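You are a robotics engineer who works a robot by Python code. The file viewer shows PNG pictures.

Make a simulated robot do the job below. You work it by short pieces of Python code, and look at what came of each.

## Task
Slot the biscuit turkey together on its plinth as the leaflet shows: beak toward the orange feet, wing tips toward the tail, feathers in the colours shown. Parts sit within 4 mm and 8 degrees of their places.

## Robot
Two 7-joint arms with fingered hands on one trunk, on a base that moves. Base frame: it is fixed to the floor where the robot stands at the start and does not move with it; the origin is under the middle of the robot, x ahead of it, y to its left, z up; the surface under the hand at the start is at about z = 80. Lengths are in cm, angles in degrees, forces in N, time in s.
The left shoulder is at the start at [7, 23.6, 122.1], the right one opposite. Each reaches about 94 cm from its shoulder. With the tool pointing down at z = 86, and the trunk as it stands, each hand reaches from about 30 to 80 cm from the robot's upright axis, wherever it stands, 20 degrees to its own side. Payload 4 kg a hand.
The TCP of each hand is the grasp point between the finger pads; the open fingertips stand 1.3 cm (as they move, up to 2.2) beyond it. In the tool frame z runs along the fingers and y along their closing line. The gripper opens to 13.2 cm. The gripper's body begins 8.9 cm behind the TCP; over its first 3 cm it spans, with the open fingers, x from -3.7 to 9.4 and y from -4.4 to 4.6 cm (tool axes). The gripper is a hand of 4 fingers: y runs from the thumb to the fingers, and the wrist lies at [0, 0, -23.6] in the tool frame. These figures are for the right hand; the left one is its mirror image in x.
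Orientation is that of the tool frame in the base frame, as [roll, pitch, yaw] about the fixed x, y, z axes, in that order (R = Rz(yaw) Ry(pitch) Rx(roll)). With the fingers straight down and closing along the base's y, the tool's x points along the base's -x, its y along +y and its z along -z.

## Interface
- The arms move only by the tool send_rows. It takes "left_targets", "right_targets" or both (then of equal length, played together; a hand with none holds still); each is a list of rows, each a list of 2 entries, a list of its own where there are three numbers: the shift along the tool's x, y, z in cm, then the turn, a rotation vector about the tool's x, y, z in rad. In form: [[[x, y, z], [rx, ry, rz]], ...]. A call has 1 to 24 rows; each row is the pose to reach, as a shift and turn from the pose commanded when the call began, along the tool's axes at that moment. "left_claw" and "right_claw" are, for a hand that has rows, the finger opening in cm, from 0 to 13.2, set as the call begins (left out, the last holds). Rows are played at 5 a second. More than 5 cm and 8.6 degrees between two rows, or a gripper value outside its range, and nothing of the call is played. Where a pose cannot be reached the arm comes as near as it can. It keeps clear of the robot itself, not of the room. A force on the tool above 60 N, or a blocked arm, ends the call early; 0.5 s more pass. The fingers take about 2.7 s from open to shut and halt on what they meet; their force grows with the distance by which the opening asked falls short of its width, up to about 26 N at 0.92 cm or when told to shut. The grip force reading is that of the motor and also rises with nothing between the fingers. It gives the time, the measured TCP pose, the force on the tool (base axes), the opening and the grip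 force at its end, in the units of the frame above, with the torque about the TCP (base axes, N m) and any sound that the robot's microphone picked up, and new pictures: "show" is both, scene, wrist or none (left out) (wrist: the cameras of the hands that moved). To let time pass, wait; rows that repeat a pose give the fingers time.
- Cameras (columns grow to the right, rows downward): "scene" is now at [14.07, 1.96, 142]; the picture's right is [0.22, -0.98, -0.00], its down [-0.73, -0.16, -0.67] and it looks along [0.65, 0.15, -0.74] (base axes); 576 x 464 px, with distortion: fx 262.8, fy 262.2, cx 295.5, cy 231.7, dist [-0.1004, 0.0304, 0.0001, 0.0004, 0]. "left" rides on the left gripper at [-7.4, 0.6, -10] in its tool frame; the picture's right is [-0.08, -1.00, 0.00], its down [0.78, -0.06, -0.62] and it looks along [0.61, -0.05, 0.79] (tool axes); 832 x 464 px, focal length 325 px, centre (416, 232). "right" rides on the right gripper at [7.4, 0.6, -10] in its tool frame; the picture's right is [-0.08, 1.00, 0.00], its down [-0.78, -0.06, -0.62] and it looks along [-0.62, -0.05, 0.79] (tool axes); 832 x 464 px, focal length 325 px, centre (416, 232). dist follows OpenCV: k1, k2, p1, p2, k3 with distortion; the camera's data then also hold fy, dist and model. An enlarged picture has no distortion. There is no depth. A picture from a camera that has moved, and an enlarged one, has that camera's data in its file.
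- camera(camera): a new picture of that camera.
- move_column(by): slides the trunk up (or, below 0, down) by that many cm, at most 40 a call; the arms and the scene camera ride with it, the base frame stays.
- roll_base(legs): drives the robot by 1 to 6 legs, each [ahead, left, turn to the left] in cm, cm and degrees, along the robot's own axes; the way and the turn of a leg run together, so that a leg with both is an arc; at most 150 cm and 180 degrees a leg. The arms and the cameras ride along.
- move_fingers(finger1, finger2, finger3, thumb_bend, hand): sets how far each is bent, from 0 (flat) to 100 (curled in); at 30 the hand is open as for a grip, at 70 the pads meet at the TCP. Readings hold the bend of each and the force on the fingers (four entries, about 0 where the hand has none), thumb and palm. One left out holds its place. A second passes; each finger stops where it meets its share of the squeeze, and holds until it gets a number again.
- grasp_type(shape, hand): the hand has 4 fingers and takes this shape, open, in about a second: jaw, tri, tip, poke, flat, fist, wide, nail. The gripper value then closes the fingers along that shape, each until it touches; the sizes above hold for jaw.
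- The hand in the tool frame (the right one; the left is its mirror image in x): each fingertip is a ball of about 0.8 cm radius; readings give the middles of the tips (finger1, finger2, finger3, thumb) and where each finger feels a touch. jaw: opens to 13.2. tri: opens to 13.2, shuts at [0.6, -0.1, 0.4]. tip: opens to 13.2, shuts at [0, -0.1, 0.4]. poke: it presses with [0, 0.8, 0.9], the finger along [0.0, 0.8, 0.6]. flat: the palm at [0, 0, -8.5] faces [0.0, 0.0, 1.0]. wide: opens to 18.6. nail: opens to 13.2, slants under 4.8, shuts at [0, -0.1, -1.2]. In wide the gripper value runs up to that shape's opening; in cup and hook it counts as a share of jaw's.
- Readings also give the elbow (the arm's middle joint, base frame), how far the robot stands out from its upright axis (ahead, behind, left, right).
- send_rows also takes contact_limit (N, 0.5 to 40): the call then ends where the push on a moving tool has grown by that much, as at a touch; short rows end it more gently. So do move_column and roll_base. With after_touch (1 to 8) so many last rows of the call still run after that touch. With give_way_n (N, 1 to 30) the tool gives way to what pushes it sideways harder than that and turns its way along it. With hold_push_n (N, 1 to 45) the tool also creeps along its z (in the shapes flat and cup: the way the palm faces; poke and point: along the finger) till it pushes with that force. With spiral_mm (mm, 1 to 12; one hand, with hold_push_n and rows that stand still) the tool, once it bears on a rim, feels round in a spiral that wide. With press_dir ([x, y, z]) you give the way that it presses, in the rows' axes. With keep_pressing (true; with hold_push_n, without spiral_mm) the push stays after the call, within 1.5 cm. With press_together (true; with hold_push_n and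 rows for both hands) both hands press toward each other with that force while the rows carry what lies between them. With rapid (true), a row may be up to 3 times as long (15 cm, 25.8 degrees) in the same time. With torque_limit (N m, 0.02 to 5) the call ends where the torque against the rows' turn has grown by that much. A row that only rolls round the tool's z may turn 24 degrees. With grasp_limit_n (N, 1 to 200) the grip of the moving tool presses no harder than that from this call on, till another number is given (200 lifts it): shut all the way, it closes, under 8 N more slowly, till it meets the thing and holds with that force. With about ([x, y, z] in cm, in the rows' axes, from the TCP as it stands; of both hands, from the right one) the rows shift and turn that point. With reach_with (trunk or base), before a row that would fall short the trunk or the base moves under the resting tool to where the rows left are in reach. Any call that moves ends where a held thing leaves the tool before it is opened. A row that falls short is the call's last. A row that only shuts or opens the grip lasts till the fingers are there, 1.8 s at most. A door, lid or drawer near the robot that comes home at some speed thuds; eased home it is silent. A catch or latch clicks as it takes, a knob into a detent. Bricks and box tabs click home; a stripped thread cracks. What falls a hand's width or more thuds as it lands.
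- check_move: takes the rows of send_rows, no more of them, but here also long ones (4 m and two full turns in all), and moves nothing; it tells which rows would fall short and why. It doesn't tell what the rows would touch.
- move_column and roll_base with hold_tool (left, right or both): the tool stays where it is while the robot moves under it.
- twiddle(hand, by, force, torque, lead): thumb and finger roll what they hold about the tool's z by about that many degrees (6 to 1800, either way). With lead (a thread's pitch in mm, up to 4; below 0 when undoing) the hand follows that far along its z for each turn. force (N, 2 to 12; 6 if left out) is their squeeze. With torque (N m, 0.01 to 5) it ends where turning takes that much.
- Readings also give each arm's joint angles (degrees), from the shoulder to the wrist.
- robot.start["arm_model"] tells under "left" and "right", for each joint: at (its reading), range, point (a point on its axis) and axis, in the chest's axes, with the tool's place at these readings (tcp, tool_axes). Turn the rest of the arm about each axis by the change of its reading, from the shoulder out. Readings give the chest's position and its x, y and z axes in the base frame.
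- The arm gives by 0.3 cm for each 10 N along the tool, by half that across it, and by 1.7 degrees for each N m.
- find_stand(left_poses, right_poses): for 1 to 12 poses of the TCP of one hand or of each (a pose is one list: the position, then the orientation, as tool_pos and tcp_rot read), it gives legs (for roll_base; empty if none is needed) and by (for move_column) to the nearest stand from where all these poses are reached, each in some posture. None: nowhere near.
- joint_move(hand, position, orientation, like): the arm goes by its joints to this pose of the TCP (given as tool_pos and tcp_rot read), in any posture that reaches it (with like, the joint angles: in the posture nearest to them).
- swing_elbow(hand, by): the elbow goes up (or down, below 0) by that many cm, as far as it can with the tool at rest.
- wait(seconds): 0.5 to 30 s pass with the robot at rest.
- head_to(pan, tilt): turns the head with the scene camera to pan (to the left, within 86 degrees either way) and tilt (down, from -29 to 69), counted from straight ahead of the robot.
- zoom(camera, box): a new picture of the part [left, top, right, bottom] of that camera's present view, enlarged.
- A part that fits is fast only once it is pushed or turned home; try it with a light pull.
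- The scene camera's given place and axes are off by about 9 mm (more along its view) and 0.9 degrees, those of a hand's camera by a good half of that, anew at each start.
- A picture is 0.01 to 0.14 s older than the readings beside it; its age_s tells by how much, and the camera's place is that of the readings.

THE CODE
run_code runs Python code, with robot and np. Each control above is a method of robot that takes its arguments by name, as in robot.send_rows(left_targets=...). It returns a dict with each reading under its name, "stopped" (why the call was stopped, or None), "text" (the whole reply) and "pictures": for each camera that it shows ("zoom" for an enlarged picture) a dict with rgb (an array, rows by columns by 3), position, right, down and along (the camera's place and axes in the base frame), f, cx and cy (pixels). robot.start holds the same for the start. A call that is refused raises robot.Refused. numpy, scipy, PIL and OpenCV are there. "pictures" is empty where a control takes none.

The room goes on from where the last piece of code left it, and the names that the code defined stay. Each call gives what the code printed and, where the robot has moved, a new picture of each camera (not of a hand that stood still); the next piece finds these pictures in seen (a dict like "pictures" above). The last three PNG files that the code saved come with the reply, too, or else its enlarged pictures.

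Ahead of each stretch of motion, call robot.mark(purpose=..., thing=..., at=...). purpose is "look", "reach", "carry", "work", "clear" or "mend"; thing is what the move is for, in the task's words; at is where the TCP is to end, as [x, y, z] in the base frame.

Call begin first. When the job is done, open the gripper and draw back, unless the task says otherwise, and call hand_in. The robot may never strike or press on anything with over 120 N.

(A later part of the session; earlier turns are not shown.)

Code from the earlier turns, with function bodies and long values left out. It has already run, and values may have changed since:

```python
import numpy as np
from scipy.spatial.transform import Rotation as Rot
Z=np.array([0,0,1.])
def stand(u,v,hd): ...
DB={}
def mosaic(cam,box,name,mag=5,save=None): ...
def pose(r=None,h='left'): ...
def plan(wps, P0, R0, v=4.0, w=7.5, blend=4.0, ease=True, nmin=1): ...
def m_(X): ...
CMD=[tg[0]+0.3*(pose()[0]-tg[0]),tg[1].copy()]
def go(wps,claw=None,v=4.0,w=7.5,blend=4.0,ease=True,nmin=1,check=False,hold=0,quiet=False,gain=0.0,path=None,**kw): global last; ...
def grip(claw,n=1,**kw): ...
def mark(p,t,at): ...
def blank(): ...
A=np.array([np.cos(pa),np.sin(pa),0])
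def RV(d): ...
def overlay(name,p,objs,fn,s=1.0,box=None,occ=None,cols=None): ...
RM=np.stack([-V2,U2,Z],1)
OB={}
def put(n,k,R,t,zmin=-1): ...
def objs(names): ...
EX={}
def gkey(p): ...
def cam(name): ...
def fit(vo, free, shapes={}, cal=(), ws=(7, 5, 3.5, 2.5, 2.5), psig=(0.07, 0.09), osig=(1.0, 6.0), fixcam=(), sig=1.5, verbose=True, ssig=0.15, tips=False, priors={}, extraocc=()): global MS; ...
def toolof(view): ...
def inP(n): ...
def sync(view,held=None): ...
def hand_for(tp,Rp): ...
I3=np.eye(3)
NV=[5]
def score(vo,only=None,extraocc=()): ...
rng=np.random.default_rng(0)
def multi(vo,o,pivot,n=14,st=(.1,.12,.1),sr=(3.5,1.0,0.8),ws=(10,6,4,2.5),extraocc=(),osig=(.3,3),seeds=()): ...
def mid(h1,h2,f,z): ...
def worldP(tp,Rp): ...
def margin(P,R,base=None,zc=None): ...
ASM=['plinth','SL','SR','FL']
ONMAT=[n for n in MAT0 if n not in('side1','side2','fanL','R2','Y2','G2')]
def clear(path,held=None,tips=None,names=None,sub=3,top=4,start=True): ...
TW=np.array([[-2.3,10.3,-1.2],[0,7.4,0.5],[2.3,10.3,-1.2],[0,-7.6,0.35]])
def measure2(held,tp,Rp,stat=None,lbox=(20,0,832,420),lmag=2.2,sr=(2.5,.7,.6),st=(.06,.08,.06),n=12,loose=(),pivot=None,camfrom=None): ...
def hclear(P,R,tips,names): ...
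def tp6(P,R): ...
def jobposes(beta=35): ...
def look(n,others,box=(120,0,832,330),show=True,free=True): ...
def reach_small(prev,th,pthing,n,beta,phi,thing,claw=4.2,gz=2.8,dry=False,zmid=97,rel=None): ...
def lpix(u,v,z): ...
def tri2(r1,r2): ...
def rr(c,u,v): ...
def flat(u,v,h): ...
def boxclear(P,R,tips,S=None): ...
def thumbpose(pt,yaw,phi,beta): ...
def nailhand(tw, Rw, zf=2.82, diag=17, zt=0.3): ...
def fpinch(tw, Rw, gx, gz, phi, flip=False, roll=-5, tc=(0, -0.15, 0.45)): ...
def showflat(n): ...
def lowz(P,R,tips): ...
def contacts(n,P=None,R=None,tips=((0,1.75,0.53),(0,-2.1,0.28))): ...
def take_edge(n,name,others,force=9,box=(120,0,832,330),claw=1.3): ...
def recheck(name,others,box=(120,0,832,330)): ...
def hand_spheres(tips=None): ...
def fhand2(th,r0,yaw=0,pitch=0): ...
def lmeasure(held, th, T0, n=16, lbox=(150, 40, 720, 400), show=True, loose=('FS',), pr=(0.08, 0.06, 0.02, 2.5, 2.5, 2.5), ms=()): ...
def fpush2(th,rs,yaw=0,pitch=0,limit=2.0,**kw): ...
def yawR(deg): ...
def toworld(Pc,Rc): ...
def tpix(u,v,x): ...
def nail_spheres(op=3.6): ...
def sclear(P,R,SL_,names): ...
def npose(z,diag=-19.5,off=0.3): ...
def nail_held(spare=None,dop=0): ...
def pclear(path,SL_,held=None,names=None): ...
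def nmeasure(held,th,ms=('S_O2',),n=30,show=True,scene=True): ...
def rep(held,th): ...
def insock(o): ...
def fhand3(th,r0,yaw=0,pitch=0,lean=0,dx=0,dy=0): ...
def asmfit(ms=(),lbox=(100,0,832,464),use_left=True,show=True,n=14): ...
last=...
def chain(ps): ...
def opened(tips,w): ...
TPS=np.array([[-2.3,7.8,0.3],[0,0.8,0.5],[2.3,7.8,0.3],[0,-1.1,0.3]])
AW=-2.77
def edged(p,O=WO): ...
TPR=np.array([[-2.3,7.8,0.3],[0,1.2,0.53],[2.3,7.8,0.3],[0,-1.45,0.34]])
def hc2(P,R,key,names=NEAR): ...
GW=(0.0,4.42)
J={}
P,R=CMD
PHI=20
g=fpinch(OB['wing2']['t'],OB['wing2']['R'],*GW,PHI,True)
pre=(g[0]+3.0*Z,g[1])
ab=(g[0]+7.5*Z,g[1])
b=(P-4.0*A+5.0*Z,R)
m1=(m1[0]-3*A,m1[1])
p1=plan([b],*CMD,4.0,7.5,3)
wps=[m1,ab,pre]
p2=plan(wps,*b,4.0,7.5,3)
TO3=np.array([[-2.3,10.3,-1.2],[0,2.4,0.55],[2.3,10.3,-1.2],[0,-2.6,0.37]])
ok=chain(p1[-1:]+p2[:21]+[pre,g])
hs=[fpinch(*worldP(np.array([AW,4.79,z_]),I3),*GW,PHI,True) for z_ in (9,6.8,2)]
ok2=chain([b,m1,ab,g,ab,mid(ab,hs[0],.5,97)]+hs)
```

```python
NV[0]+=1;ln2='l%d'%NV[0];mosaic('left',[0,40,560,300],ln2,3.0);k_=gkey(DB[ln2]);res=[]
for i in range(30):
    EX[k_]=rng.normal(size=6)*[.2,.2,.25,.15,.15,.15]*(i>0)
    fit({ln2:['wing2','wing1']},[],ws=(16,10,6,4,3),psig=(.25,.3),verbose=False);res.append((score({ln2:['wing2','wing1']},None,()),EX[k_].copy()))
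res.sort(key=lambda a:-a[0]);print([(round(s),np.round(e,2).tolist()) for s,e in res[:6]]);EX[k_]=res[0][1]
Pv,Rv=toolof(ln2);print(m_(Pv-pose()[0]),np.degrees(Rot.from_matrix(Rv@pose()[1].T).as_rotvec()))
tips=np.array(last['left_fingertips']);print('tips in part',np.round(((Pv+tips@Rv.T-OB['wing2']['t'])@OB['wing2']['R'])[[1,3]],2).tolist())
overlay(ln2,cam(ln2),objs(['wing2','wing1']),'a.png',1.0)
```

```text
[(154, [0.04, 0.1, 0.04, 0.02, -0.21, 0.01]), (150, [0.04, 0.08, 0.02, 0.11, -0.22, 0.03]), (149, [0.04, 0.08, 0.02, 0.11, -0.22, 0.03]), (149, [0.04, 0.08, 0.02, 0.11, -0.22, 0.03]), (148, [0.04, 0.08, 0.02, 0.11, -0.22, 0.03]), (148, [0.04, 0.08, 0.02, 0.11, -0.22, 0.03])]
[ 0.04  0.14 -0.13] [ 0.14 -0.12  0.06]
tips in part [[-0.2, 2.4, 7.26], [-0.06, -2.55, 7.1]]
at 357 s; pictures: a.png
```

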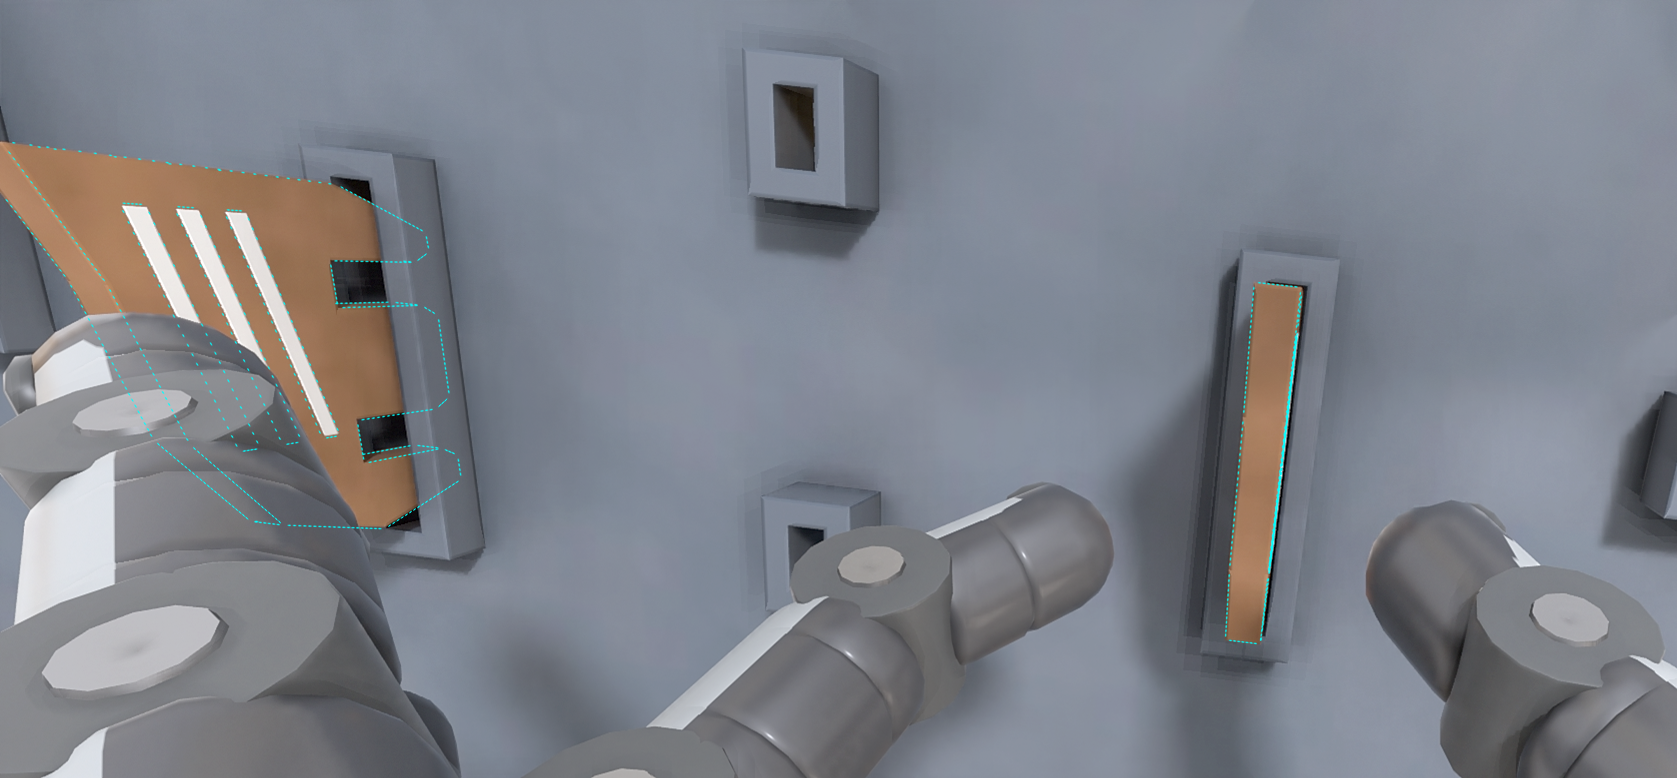

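```python
sync(ln2)
def wlook(n,others,box=(0,40,600,330),nn=14,show=False):
    NV[0]+=1;l_='l%d'%NV[0];mosaic('left',list(box),l_,3.0);k_=gkey(DB[l_]);res=[];names=[n]+others
    for i in range(nn):
        EX[k_]=rng.normal(size=6)*[.15,.15,.15,.1,.1,.1]*(i>0)
        fit({l_:names},[],ws=(16,10,6,4,3),psig=(.2,.25),verbose=False);res.append((score({l_:names},None,()),EX[k_].copy()))
    res.sort(key=lambda a:-a[0]);print([(round(s),np.round(e,2).tolist()) for s,e in res[:3]]);EX[k_]=res[0][1];sync(l_)
    tips=np.array(last['left_fingertips']);print('tips in part',np.round(((CMD[0]+tips@CMD[1].T-OB[n]['t'])@OB[n]['R'])[[1,3]],2).tolist(),'closed centre',np.round((CMD[0]+CMD[1]@[0,-.15,.42]-OB[n]['t'])@OB[n]['R'],2))
    if show: overlay(l_,cam(l_),objs(names),'a.png',0.8)
    else: blank()
    return l_
g=fpinch(OB['wing2']['t'],OB['wing2']['R'],-0.03,4.2,PHI,True)
print(m_(g[0]-CMD[0]));ok=chain([g]);print(ok)
if ok.startswith('every'):
    r=go([g],claw=2.0,v=1.4);print(r['left_fingertips'])
    ln=wlook('wing2',['wing1'],show=True)
```

```text
vision tool - CMD [-0.01 -0.04  0.17] [-0.03 -0.45  0.12]  - reading [-0.    0.15 -0.13] [ 0.14 -0.12  0.06]
[ 0.04 -0.12 -2.94]
every row is in reach
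t 358.3 stop None P [ 66.85 -16.82  85.59] uv [ 57.4  -38.17  85.59] rot [174.6, 20.3, 107.6] F [-0.1, -0.5, 0.3] T [0.02, -0.01, 0.02] w 1.99 gf 0.0 ff [0.1, 0.1, 0.0, 0.1, 0.1, 0.0] 
 q [83.5, -8.6, -138.6, 66.1, -23.1, 3.9, -173.4] chest z 140.79 ["left joints allow a turn about the tool's z of: [0.0, -360.0]"]
 M [ 58.44 -36.55  85.59]  err [ 0.19 -0.24  0.11] [ 0.01 -0.01  0.27]
[[-2.31, 9.62, -0.64], [0.0, 1.58, 0.47], [2.28, 9.99, -0.97], [-0.05, -1.74, 0.28]]
[(141, [0.15, 0.11, -0.23, 0.52, 0.34, -0.07]), (140, [0.15, 0.11, -0.23, 0.52, 0.34, -0.07]), (140, [0.15, 0.11, -0.23, 0.52, 0.34, -0.07])]
vision tool - CMD [ 0.23  0.1  -0.13] [ 0.56  0.31 -0.35]  - reading [-0.03  0.26 -0.25] [ 0.53  0.39 -0.09]
tips in part [[-0.09, 1.97, 4.18], [-0.03, -1.35, 4.11]] closed centre [-0.07  0.24  4.09]
at 358 s; pictures: scene, left, a.png
```

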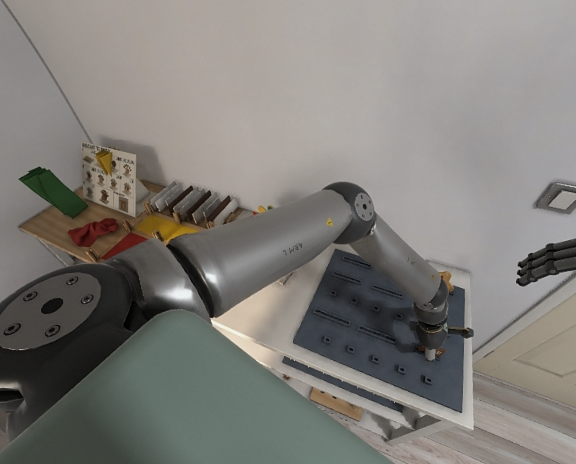

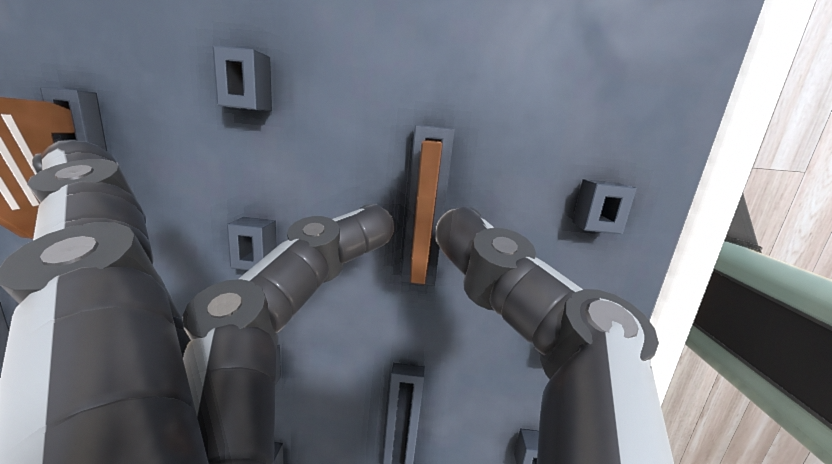

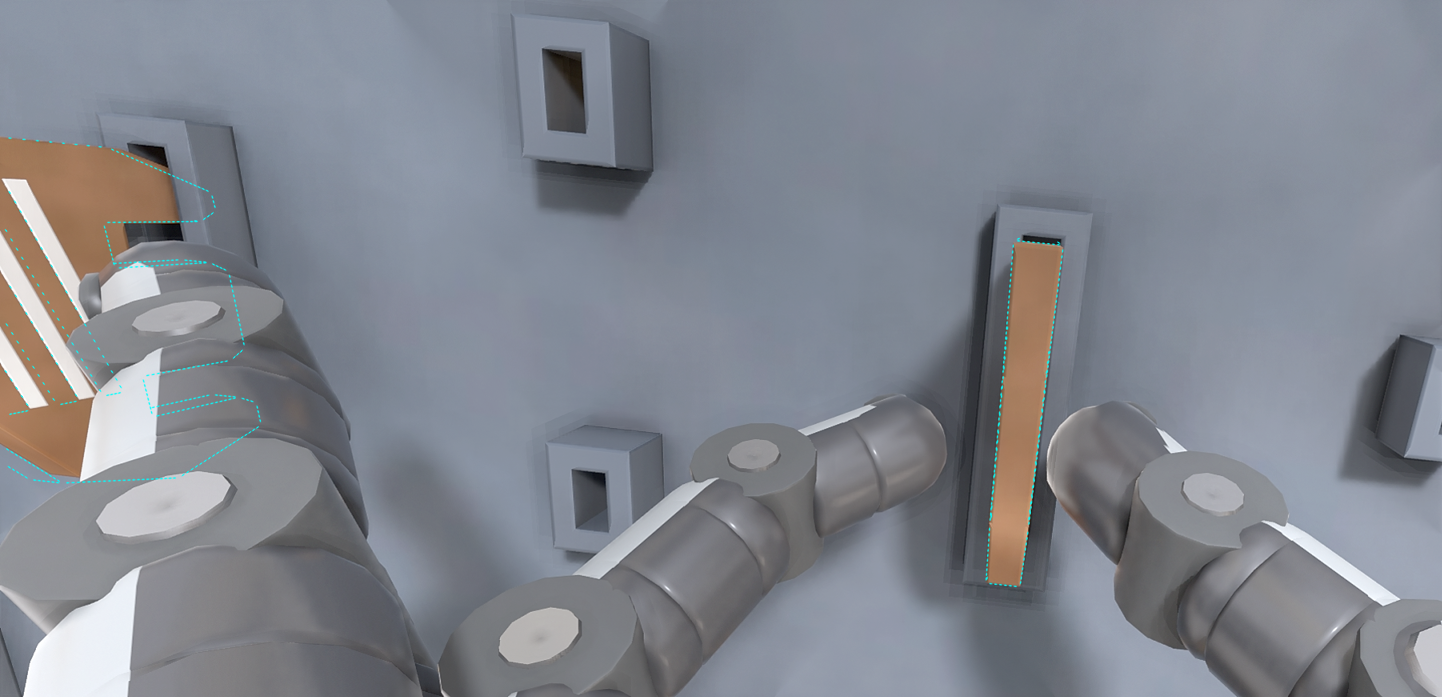

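```python
P,R=CMD;h=(P-0.15*OB['wing2']['R'][:,1],R)
r=go([h],path=[h,h],claw=0,grasp_limit_n=12);print(r['left_fingertips'],r.get('left_touch'),r['left_bend'])
put('WL','wing',OB['wing2']['R'],OB['wing2']['t'])
NV[0]+=1;ln='l%d'%NV[0];mosaic('left',[0,40,600,330],ln,3.0);k_=gkey(DB[ln]);res=[]
for i in range(14):
    EX[k_]=rng.normal(size=6)*[.12,.12,.12,.1,.1,.1]*(i>0)
    fit({ln:['WL','wing1']},[],ws=(10,6,4,3),psig=(.12,.15),verbose=False);res.append((score({ln:['WL','wing1']},None,()),EX[k_].copy()))
res.sort(key=lambda a:-a[0]);print([(round(s),np.round(e,2).tolist()) for s,e in res[:6]]);EX[k_]=res[0][1];sync(ln,'WL')
multi({ln:['WL']},'WL',[0,0,4.2],n=14,sr=(2.5,.5,1.5),st=(.05,.1,.03),osig=(.08,3));sync(ln,'WL')
print(m_(OB['WL']['t']),np.degrees(Rot.from_matrix(RM.T@OB['WL']['R']).as_rotvec()))
tips=np.array(last['left_fingertips']);print('tips in wing',np.round((CMD[0]+tips@CMD[1].T-OB['WL']['t'])@OB['WL']['R'],2))
overlay(ln,cam(ln),objs(['WL','wing1']),'a.png',0.8)
```

```text
t 359.2 stop None P [ 66.57 -16.96  85.75] uv [ 57.09 -38.21  85.75] rot [175.0, 20.3, 107.7] F [-0.3, 0.3, 0.8] T [0.0, -0.01, 0.03] w 0.48 gf 1.2 ff [0.0, 0.7, 0.1, 0.0, 0.8, 0.1] 
 q [83.7, -8.6, -138.4, 66.4, -23.3, 4.1, -173.2] chest z 140.79 ["left joints allow a turn about the tool's z of: [0.0, -360.0]"]
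 M [ 58.13 -36.6   85.75]  err [-0.21 -0.31  0.41] [ 0.14 -0.61 -0.16]
[[-2.27, 10.03, -1.04], [0.01, 0.93, 0.51], [2.27, 10.08, -1.17], [-0.04, -1.2, 0.3]] [None, [-0.01, 0.18, 0.49], None, [-0.01, -0.46, 0.36]] [2.0, 69.0, 2.0, 68.0]
[(220, [0.05, 0.09, 0.01, -0.01, -0.42, -0.0]), (220, [0.05, 0.09, 0.01, -0.01, -0.42, 0.0]), (219, [0.06, 0.09, 0.01, -0.0, -0.42, 0.0]), (219, [0.1, 0.1, -0.22, 0.06, -0.16, -0.06]), (218, [0.1, 0.1, -0.22, 0.06, -0.16, -0.06]), (218, [0.1, 0.1, -0.22, 0.06, -0.16, -0.05])]
vision tool - CMD [-0.13 -0.1   0.27] [-0.56 -0.46  0.04]  - reading [-0.02  0.26 -0.14] [ 0.08 -0.43 -0.01]
in tool [ 1.49 -0.46  4.51] up [-0.34  0.08 -0.94] x [-0.94 -0.02  0.34]
multi WL [(216, np.float64(0.0)), (212, np.float64(0.0)), (209, np.float64(0.02)), (199, np.float64(0.33)), (166, np.float64(0.33)), (158, np.float64(0.29))]
vision tool - CMD [0. 0. 0.] [0. 0. 0.]  - reading [-0.02  0.26 -0.14] [ 0.08 -0.43 -0.01]
in tool [ 1.39 -0.45  4.43] up [-0.33  0.08 -0.94] x [-0.94 -0.02  0.33]
[ 58.17 -36.6   80.96] [ 0.37 -0.83  0.16]
tips in wing [[ 1.38  9.95  7.23]
 [-0.04  1.03  4.25]
 [-2.94 10.02  5.83]
 [-0.02 -1.11  4.29]]
at 359 s; pictures: scene, left, a.png
```

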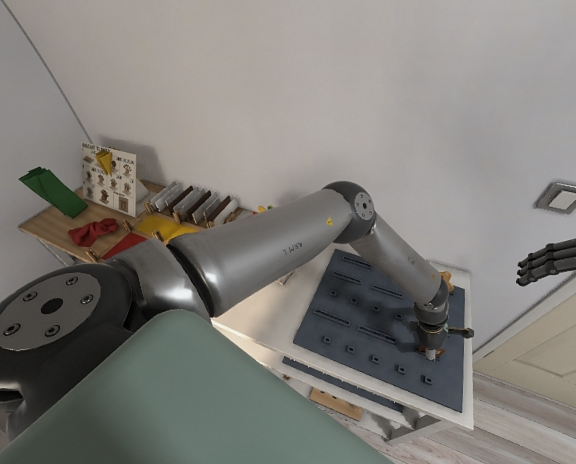

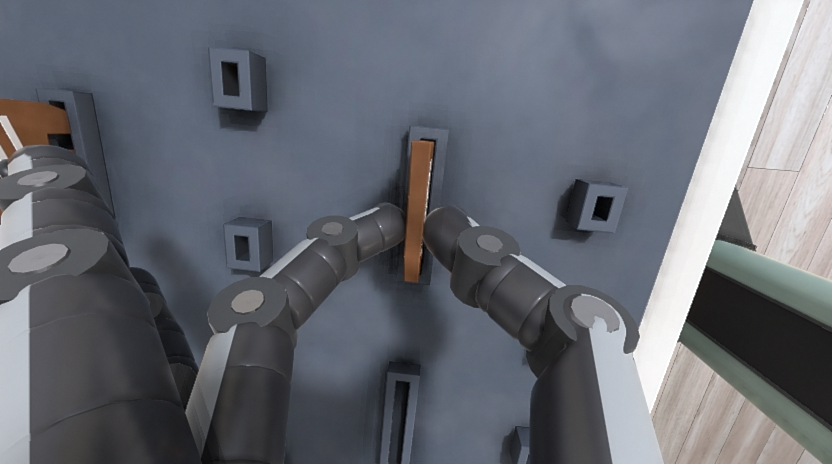

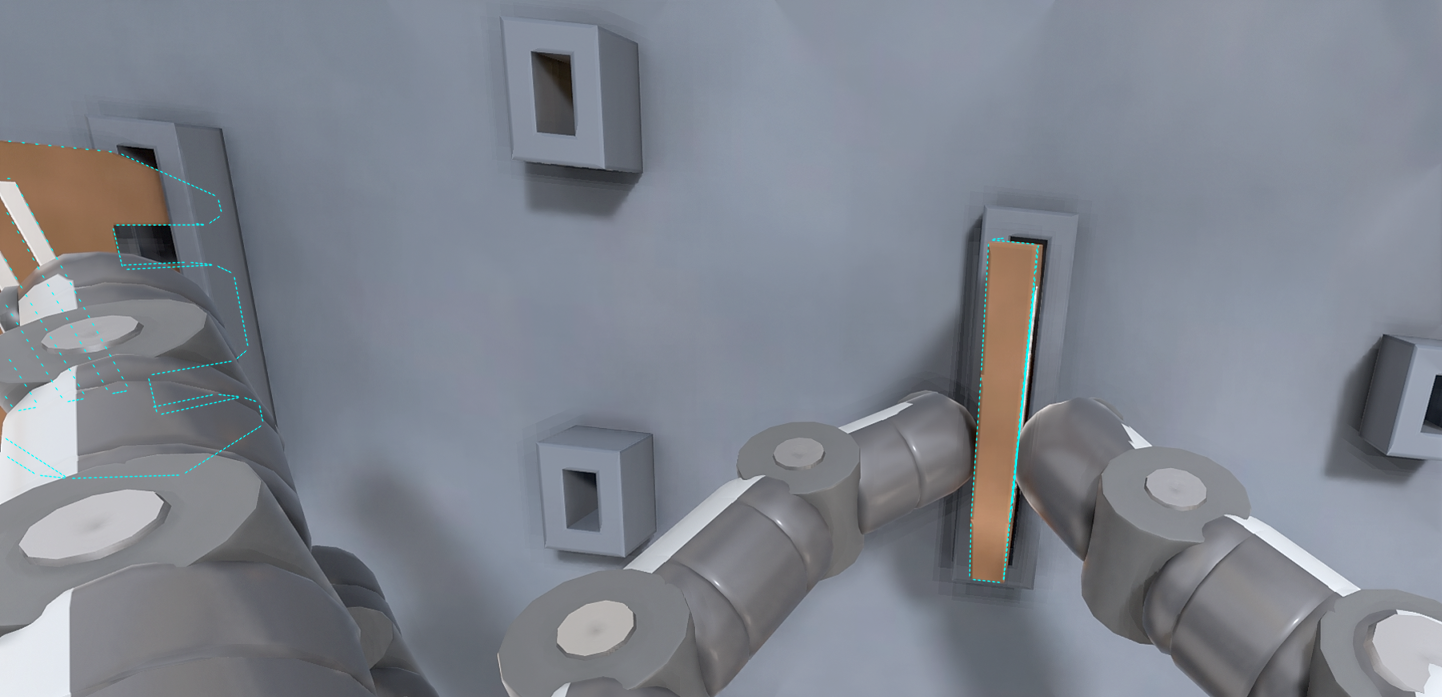

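```python
rr=robot.check_move(left_targets=[[[0,0,0],[0,0,0]]]);print({k:rr[k] for k in rr if k.startswith('left_') and k in('left_grip_force','left_finger forces','left_fingertips','left_gripper_width','left_touch')})
if 'wing2' in ONMAT: ONMAT.remove('wing2')
BL=4.79+0.5*(inP('RA')[0][1]+inP('RB')[0][1]);AW=0.5*(inP('RA')[0][0]+inP('RB')[0][0]);print(AW,BL)
P,R=CMD;up=(P+5*Z,R);hv=hand_for(np.array([AW,BL,6.9]),I3);ab=hand_for(np.array([AW-3,BL-0.5,10.0]),I3)
m1=mid(up,ab,0.7,99);m1=(m1[0]-6*A,m1[1])
print([m_(p[0]) for p in (up,m1,ab,hv)])
wps=[up,m1,ab,hv];path=plan(wps,*CMD,4.0,7.5,3);print(len(path))
d=clear(path[1:],'WL',tips=TPS,top=6,start=False)
ok=chain(path[:22]+[hv,hand_for(np.array([AW,BL,1.9]),I3)]);print(ok)
print(np.round([m_(p[0]-P) for p in path[:5]],2))
```

```text
{}
-2.7811713508733975 4.800339735859018
[array([ 58.2 , -36.35,  90.61]), array([60.86, 10.2 , 99.  ]), array([70.51, 29.13, 97.  ]), array([73.55, 29.25, 93.9 ])]
21
clear: ['FS 0.46 held@19.0', 'S_P2 0.76 held@19.0', 'S_O1 0.87 held@19.0', 'RA 1.16 held@19.0', 'RB 1.17 held@19.0', 'SL 2.37 held@19.0']
every row is in reach
[[ 0.    0.    1.44]
 [ 0.03  0.57  4.56]
 [ 0.24  4.26  5.77]
 [ 0.47  8.16  6.47]
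 [ 0.69 12.06  7.17]]
at 359 s; pictures: scene
```

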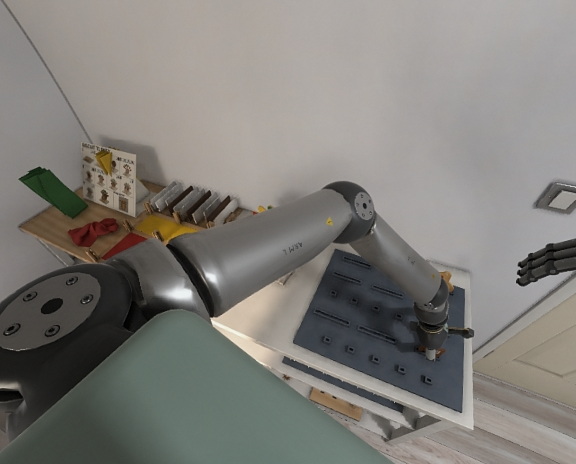

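```python
r=grip(0,grasp_limit_n=12,quiet=True);print(r['left_grip_force'],r['left_finger forces'],r['left_fingertips'],r.get('left_touch'))
hv=hand_for(np.array([AW-0.7,BL,6.9]),I3);ab=hand_for(np.array([AW-3.5,BL-0.5,10.0]),I3)
m1=mid(up,ab,0.7,99);m1=(m1[0]-6*A,m1[1]);wps=[up,m1,ab,hv];path=plan(wps,*CMD,4.0,7.5,3)
d=clear(path[1:],'WL',tips=TPS,top=6,start=False);ok=chain(path[:22]+[hv,hand_for(np.array([AW,BL,1.9]),I3)]);print(ok)
if r['left_grip_force']>9 and d>0.9 and ok.startswith('every'):
    mark('carry','left wing',hv[0]);r=go(wps,blend=3);print(r['left_fingertips'],r.get('left_touch'))
    ln,sn=measure2('WL',None,I3,loose=['RA','RB'],sr=(2.5,1,1.5))
```

```text
11.6 [0.0, 10.2, 0.1, 0.0, 10.2, 0.0] [[-2.32, 9.34, -0.37], [0.04, 0.74, 0.38], [2.35, 9.25, -0.39], [0.02, -1.05, 0.19]] [None, [0.01, 0.25, 0.4], None, [0.04, -0.43, 0.34]]
clear: ['RA 1.13 held@19.0', 'RB 1.14 held@19.0', 'FS 1.15 held@19.0', 'S_P2 1.46 held@19.0', 'S_O1 1.57 held@19.0', 'SL 2.37 held@19.0']
every row is in reach
t 365.4 stop None P [60.55 50.07 94.21] uv [73.79 26.99 94.21] rot [175.0, 19.1, -169.6] F [0.1, 0.1, -0.7] T [-0.01, 0.01, -0.03] w 0.52 gf 11.9 ff [0.0, 10.0, 0.0, 0.1, 10.0, 0.0] 
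 q [91.7, 65.4, -125.8, 80.0, -39.8, -5.2, -159.3] chest z 140.46 ["left joints allow a turn about the tool's z of: [20.0, -350.0]"]
 M [73.01 29.04 94.21]  err [ 0.15 -0.3   0.31] [0.08 0.47 0.02]
[[-2.28, 8.14, 0.31], [0.04, 0.74, 0.38], [2.26, 8.87, -0.17], [0.02, -1.05, 0.19]] [None, [-0.02, 0.18, 0.36], None, [0.06, -0.49, 0.27]]
cam l123 [-0.01 -0.01  0.05  0.14  0.03  0.2 ] [948, 945, 945, 944, 942]
multi WL [(175, np.float64(0.0)), (175, np.float64(0.01)), (175, np.float64(0.01)), (175, np.float64(0.0)), (174, np.float64(0.01)), (174, np.float64(0.0))]
held in plinth [-3.38  4.45  7.15] rot [-0.01  0.3  -0.13]
RA [-4.21 -0.03  0.79] [0.1  0.32 0.05]
RB [-1.38  0.06  0.78] [0.1  0.13 0.01]
vision tool - CMD [ 0.25 -0.29  0.23] [0.09 0.25 0.3 ]  - reading [ 0.02 -0.05 -0.08] [ 0.26 -0.19  0.3 ]
in tool [ 1.45 -0.48  4.38] up [-0.34  0.09 -0.94] x [-0.94 -0.03  0.33]
at 365 s; pictures: scene, left, a.png, b.png
```

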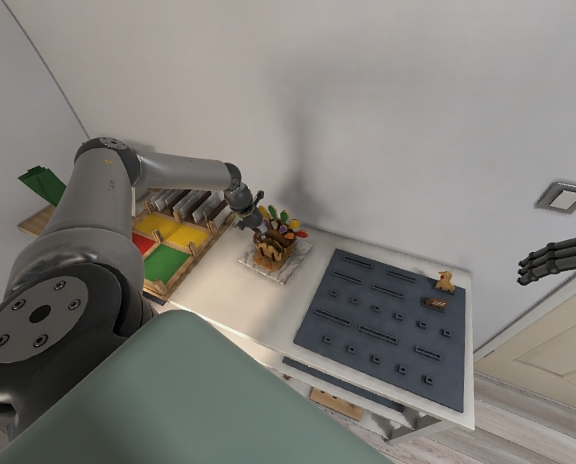

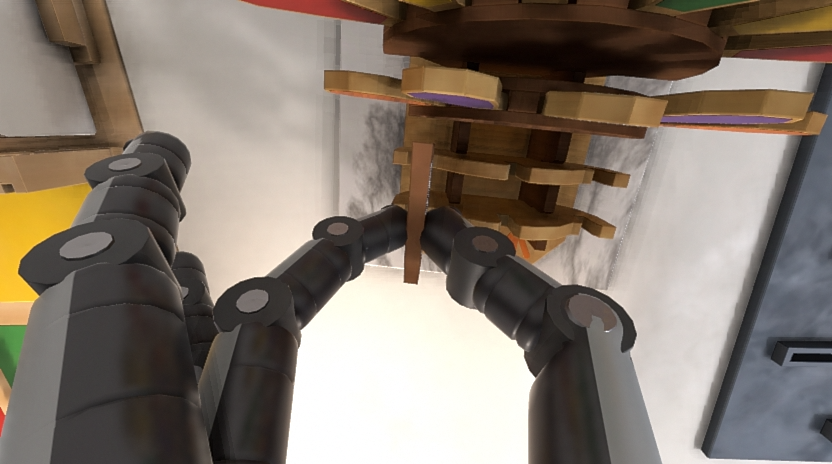

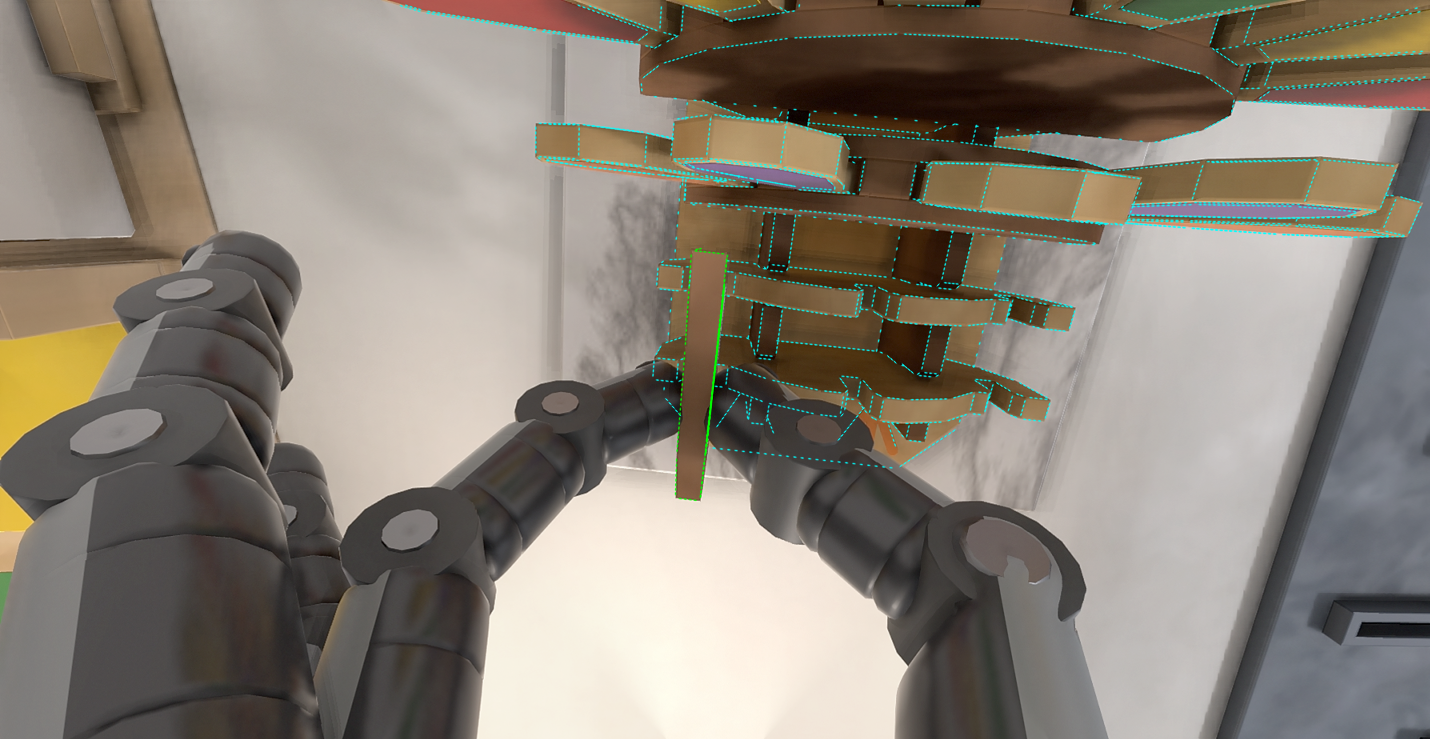

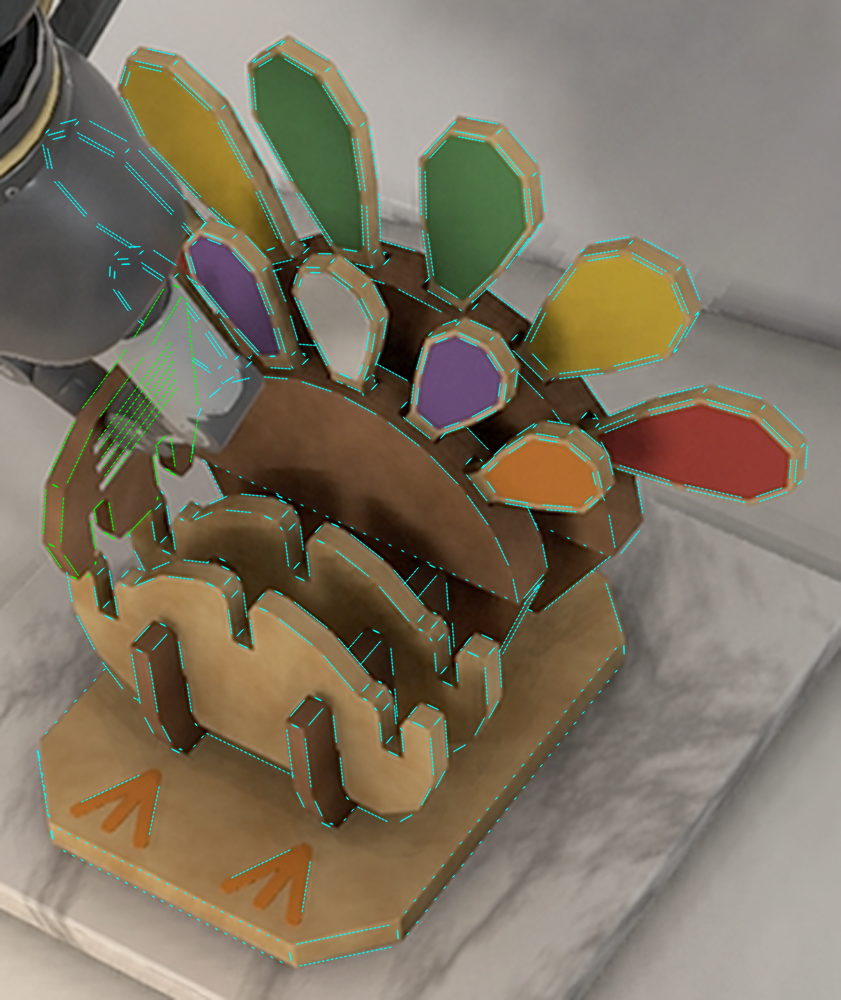

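```python
AW=0.5*(inP('RA')[0][0]+inP('RB')[0][0]);BL=4.795+0.5*(inP('RA')[0][1]+inP('RB')[0][1]);RW=RV([0,0,0.8])
pts=[(-3.15,4.6,6.95),(-2.95,BL-0.08,6.55),(-2.87,BL-0.07,6.1),(-2.86,BL-0.07,5.7),(-2.86,BL-0.07,5.3),(-2.86,BL-0.07,4.9),(-2.86,BL-0.07,4.55),(-2.86,BL-0.07,4.3)]
path=[hand_for(np.array(p),RW) for p in pts]
d=clear(path,None,top=4);clear(path,'WL',top=4)
ok=chain(path+[hand_for(np.array([AW,BL,1.9]),RW)]);print(ok)
if d>0.4 and ok.startswith('every'):
    mark('work','left wing',hand_for(np.array([AW,BL,2.0]),RW)[0])
    r=go([path[-1]],path=path,contact_limit=2)
    ln,sn=measure2('WL',None,I3,loose=['RA','RB'],sr=(2.5,1,1.5),n=8)
```

```text
clear: ['RA 1.32 f4.0@8.0', 'RB 1.38 f4.0@8.0', 'F_G1 2.18 cam@8.0', 'SL 2.49 nail4@8.0']
clear: ['RB -0.02 held@8.0', 'RA 0.03 held@8.0', 'FS 0.47 held@8.0', 'S_P2 0.85 held@4.0']
every row is in reach
t 367.7 stop None P [60.64 50.43 91.16] uv [74.   27.3  91.16] rot [174.8, 19.6, -168.6] F [0.7, -0.7, 0.7] T [0.0, 0.0, -0.01] w 0.52 gf 12.1 ff [0.0, 10.0, 0.0, 0.0, 10.1, 0.0] 
 q [87.0, 62.8, -125.8, 75.9, -35.4, -4.6, -158.5] chest z 140.46 ["left joints allow a turn about the tool's z of: [20.0, -360.0]"]
 M [73.2  29.35 91.16]  err [-0.33  0.14 -0.12] [0.09 0.03 0.15]
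cam l124 [ 0.01  0.05  0.09  0.31 -0.1   0.11] [539, 510, 494, 493, 472]
multi WL [(176, np.float64(0.0)), (176, np.float64(0.0)), (174, np.float64(0.01)), (173, np.float64(0.02)), (156, np.float64(0.3)), (156, np.float64(0.3))]
held in plinth [-3.12  4.92  4.13] rot [0.29 0.09 0.68]
RA [-4.2   0.04  0.78] [0.12 0.34 0.3 ]
RB [-1.37  0.06  0.78] [ 0.07  0.04 -0.06]
vision tool - CMD [-0.26  0.1  -0.14] [ 0.21 -0.01 -0.13]  - reading [ 0.1   0.07 -0.02] [ 0.26 -0.04  0.03]
in tool [ 1.47 -0.46  4.4 ] up [-0.34  0.08 -0.94] x [-0.94 -0.03  0.34]
at 368 s; pictures: scene, left, a.png, b.png
```

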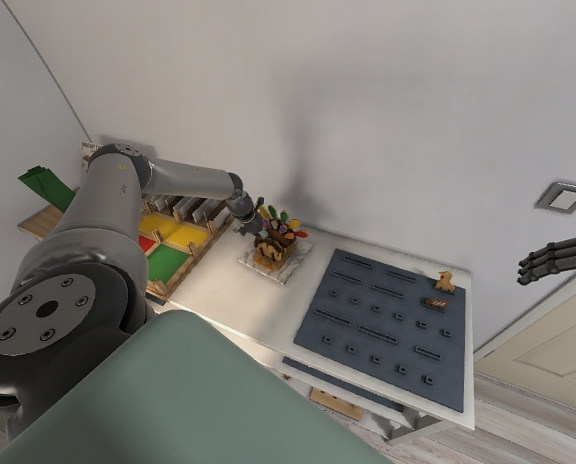

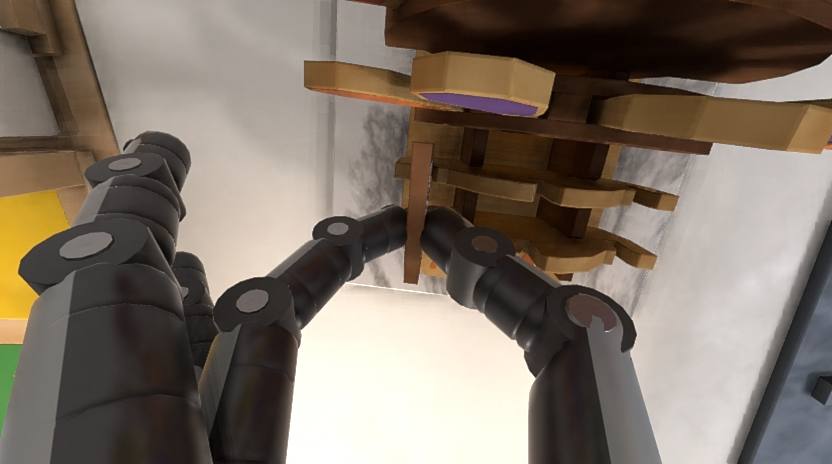

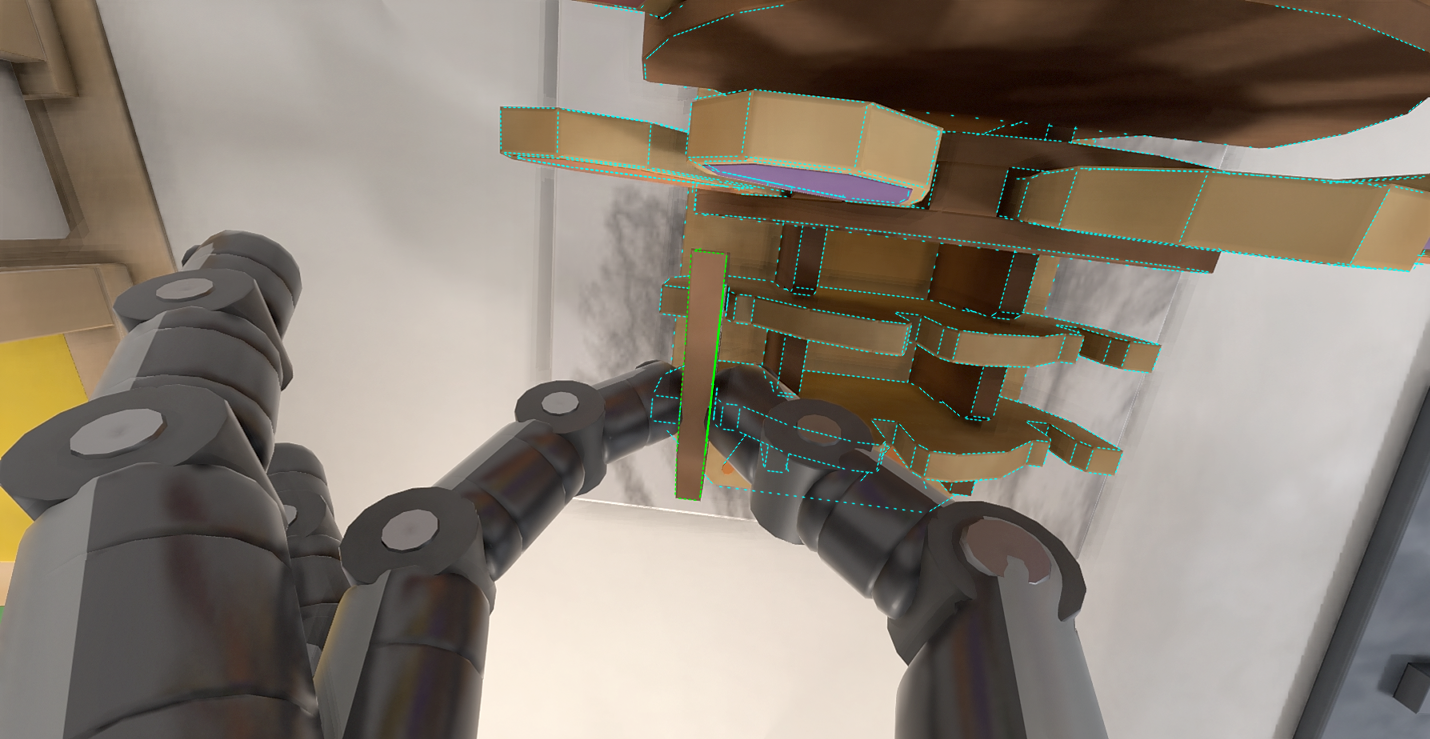

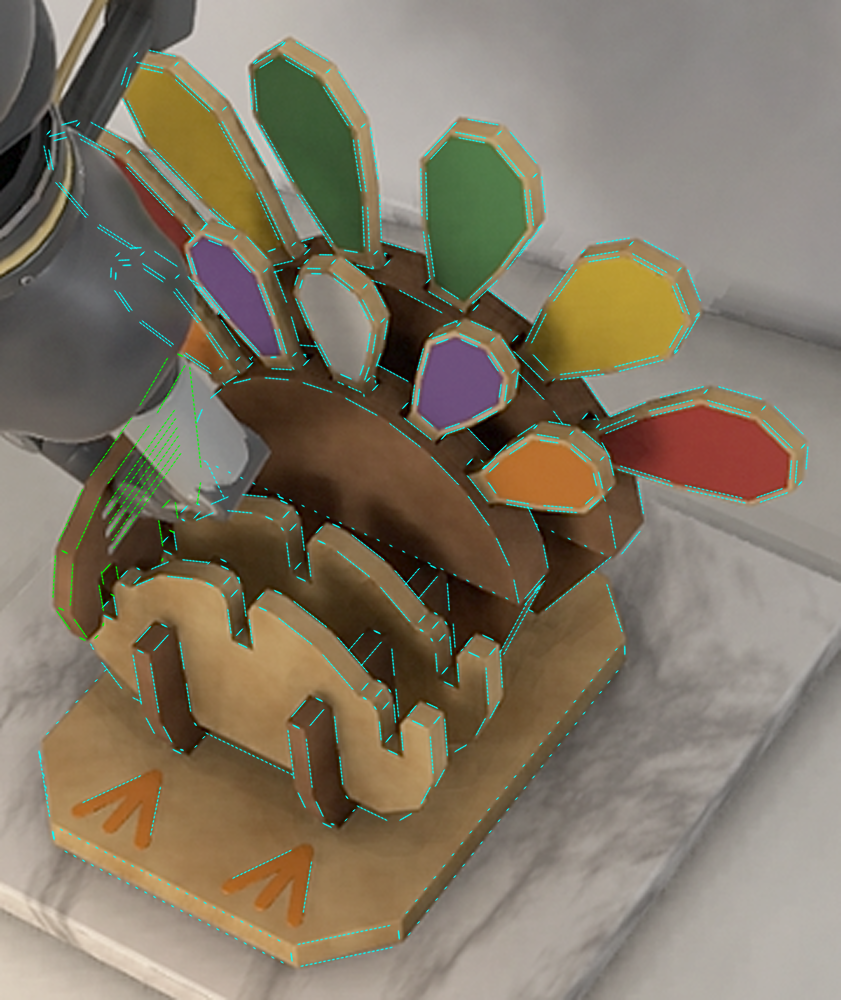

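```python
AW=0.5*(inP('RA')[0][0]+inP('RB')[0][0]);BL=4.795+0.5*(inP('RA')[0][1]+inP('RB')[0][1]);print(AW,BL);RW=RV([0,0,0.5])
tips=np.array(last['left_fingertips']);print('tips in wing',np.round((CMD[0]+tips@CMD[1].T-OB['WL']['t'])@OB['WL']['R'],2)[[1,3]])
for z_ in (3.0,2.7,2.4,2.2,1.97):
    h=hand_for(np.array([AW,BL,z_]),RW);print(z_,hclear(*h,tips,ASM),hclear(*h,TPR,ASM))
pts=[(-2.97,4.88,4.22),(-2.84,4.86,4.2),(-2.8,4.86,4.0),(-2.79,4.86,3.75),(-2.78,4.86,3.45),(-2.78,4.86,3.15),(-2.78,4.86,2.85),(-2.78,4.86,2.6)]
path=[hand_for(np.array(p),RW) for p in pts]
r=go([path[-1]],path=path,contact_limit=2.5)
ln,sn=measure2('WL',None,I3,loose=['RA','RB'],sr=(2.5,1,1.5),n=8)
```

```text
-2.7844756622744278 4.848044763319217
tips in wing [[-0.04  0.84  4.35]
 [-0.03 -0.96  4.39]]
3.0 (0.54, 'RA', 'f4.0') (0.22, 'RB', 'nail4')
2.7 (0.36, 'RA', 'f4.0') (0.11, 'RB', 'nail4')
2.4 (0.14, 'RA', 'f4.1') (0.02, 'RA', 'f4.1')
2.2 (-0.02, 'RA', 'f4.1') (-0.14, 'RA', 'f4.1')
1.97 (-0.21, 'RA', 'f4.1') (-0.32, 'RA', 'f4.1')
t 369.7 stop None P [61.04 50.58 89.63] uv [74.42 27.3  89.63] rot [175.3, 19.9, -168.6] F [-0.8, -0.4, -0.3] T [0.01, -0.01, -0.01] w 0.52 gf 12.1 ff [0.0, 9.9, 0.1, 0.0, 10.3, 0.1] 
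 q [84.3, 61.2, -125.6, 72.8, -33.1, -3.1, -158.5] chest z 140.46 ["left joints allow a turn about the tool's z of: [20.0, -360.0]"]
 M [73.63 29.37 89.63]  err [-0.01  0.06  0.02] [ 0.4  -0.11 -0.13]
cam l125 [ 0.02 -0.08  0.01  0.01 -0.21 -0.01] [495, 488, 469, 369, 323]
multi WL [(170, np.float64(0.0)), (170, np.float64(0.0)), (170, np.float64(0.0)), (170, np.float64(0.0)), (140, np.float64(0.29)), (131, np.float64(0.15))]
held in plinth [-2.66  4.96  2.58] rot [-0.43 -0.2   0.75]
RA [-4.19  0.05  0.76] [-0.09  0.31  0.47]
RB [-1.36  0.04  0.76] [-0.23 -0.04  0.21]
vision tool - CMD [ 0.08  0.15 -0.04] [-0.44 -0.27  0.06]  - reading [ 0.1   0.09 -0.07] [-0.05 -0.07  0.08]
in tool [ 1.46 -0.46  4.38] up [-0.34  0.08 -0.94] x [-0.94 -0.03  0.34]
at 370 s; pictures: scene, left, a.png, b.png
```

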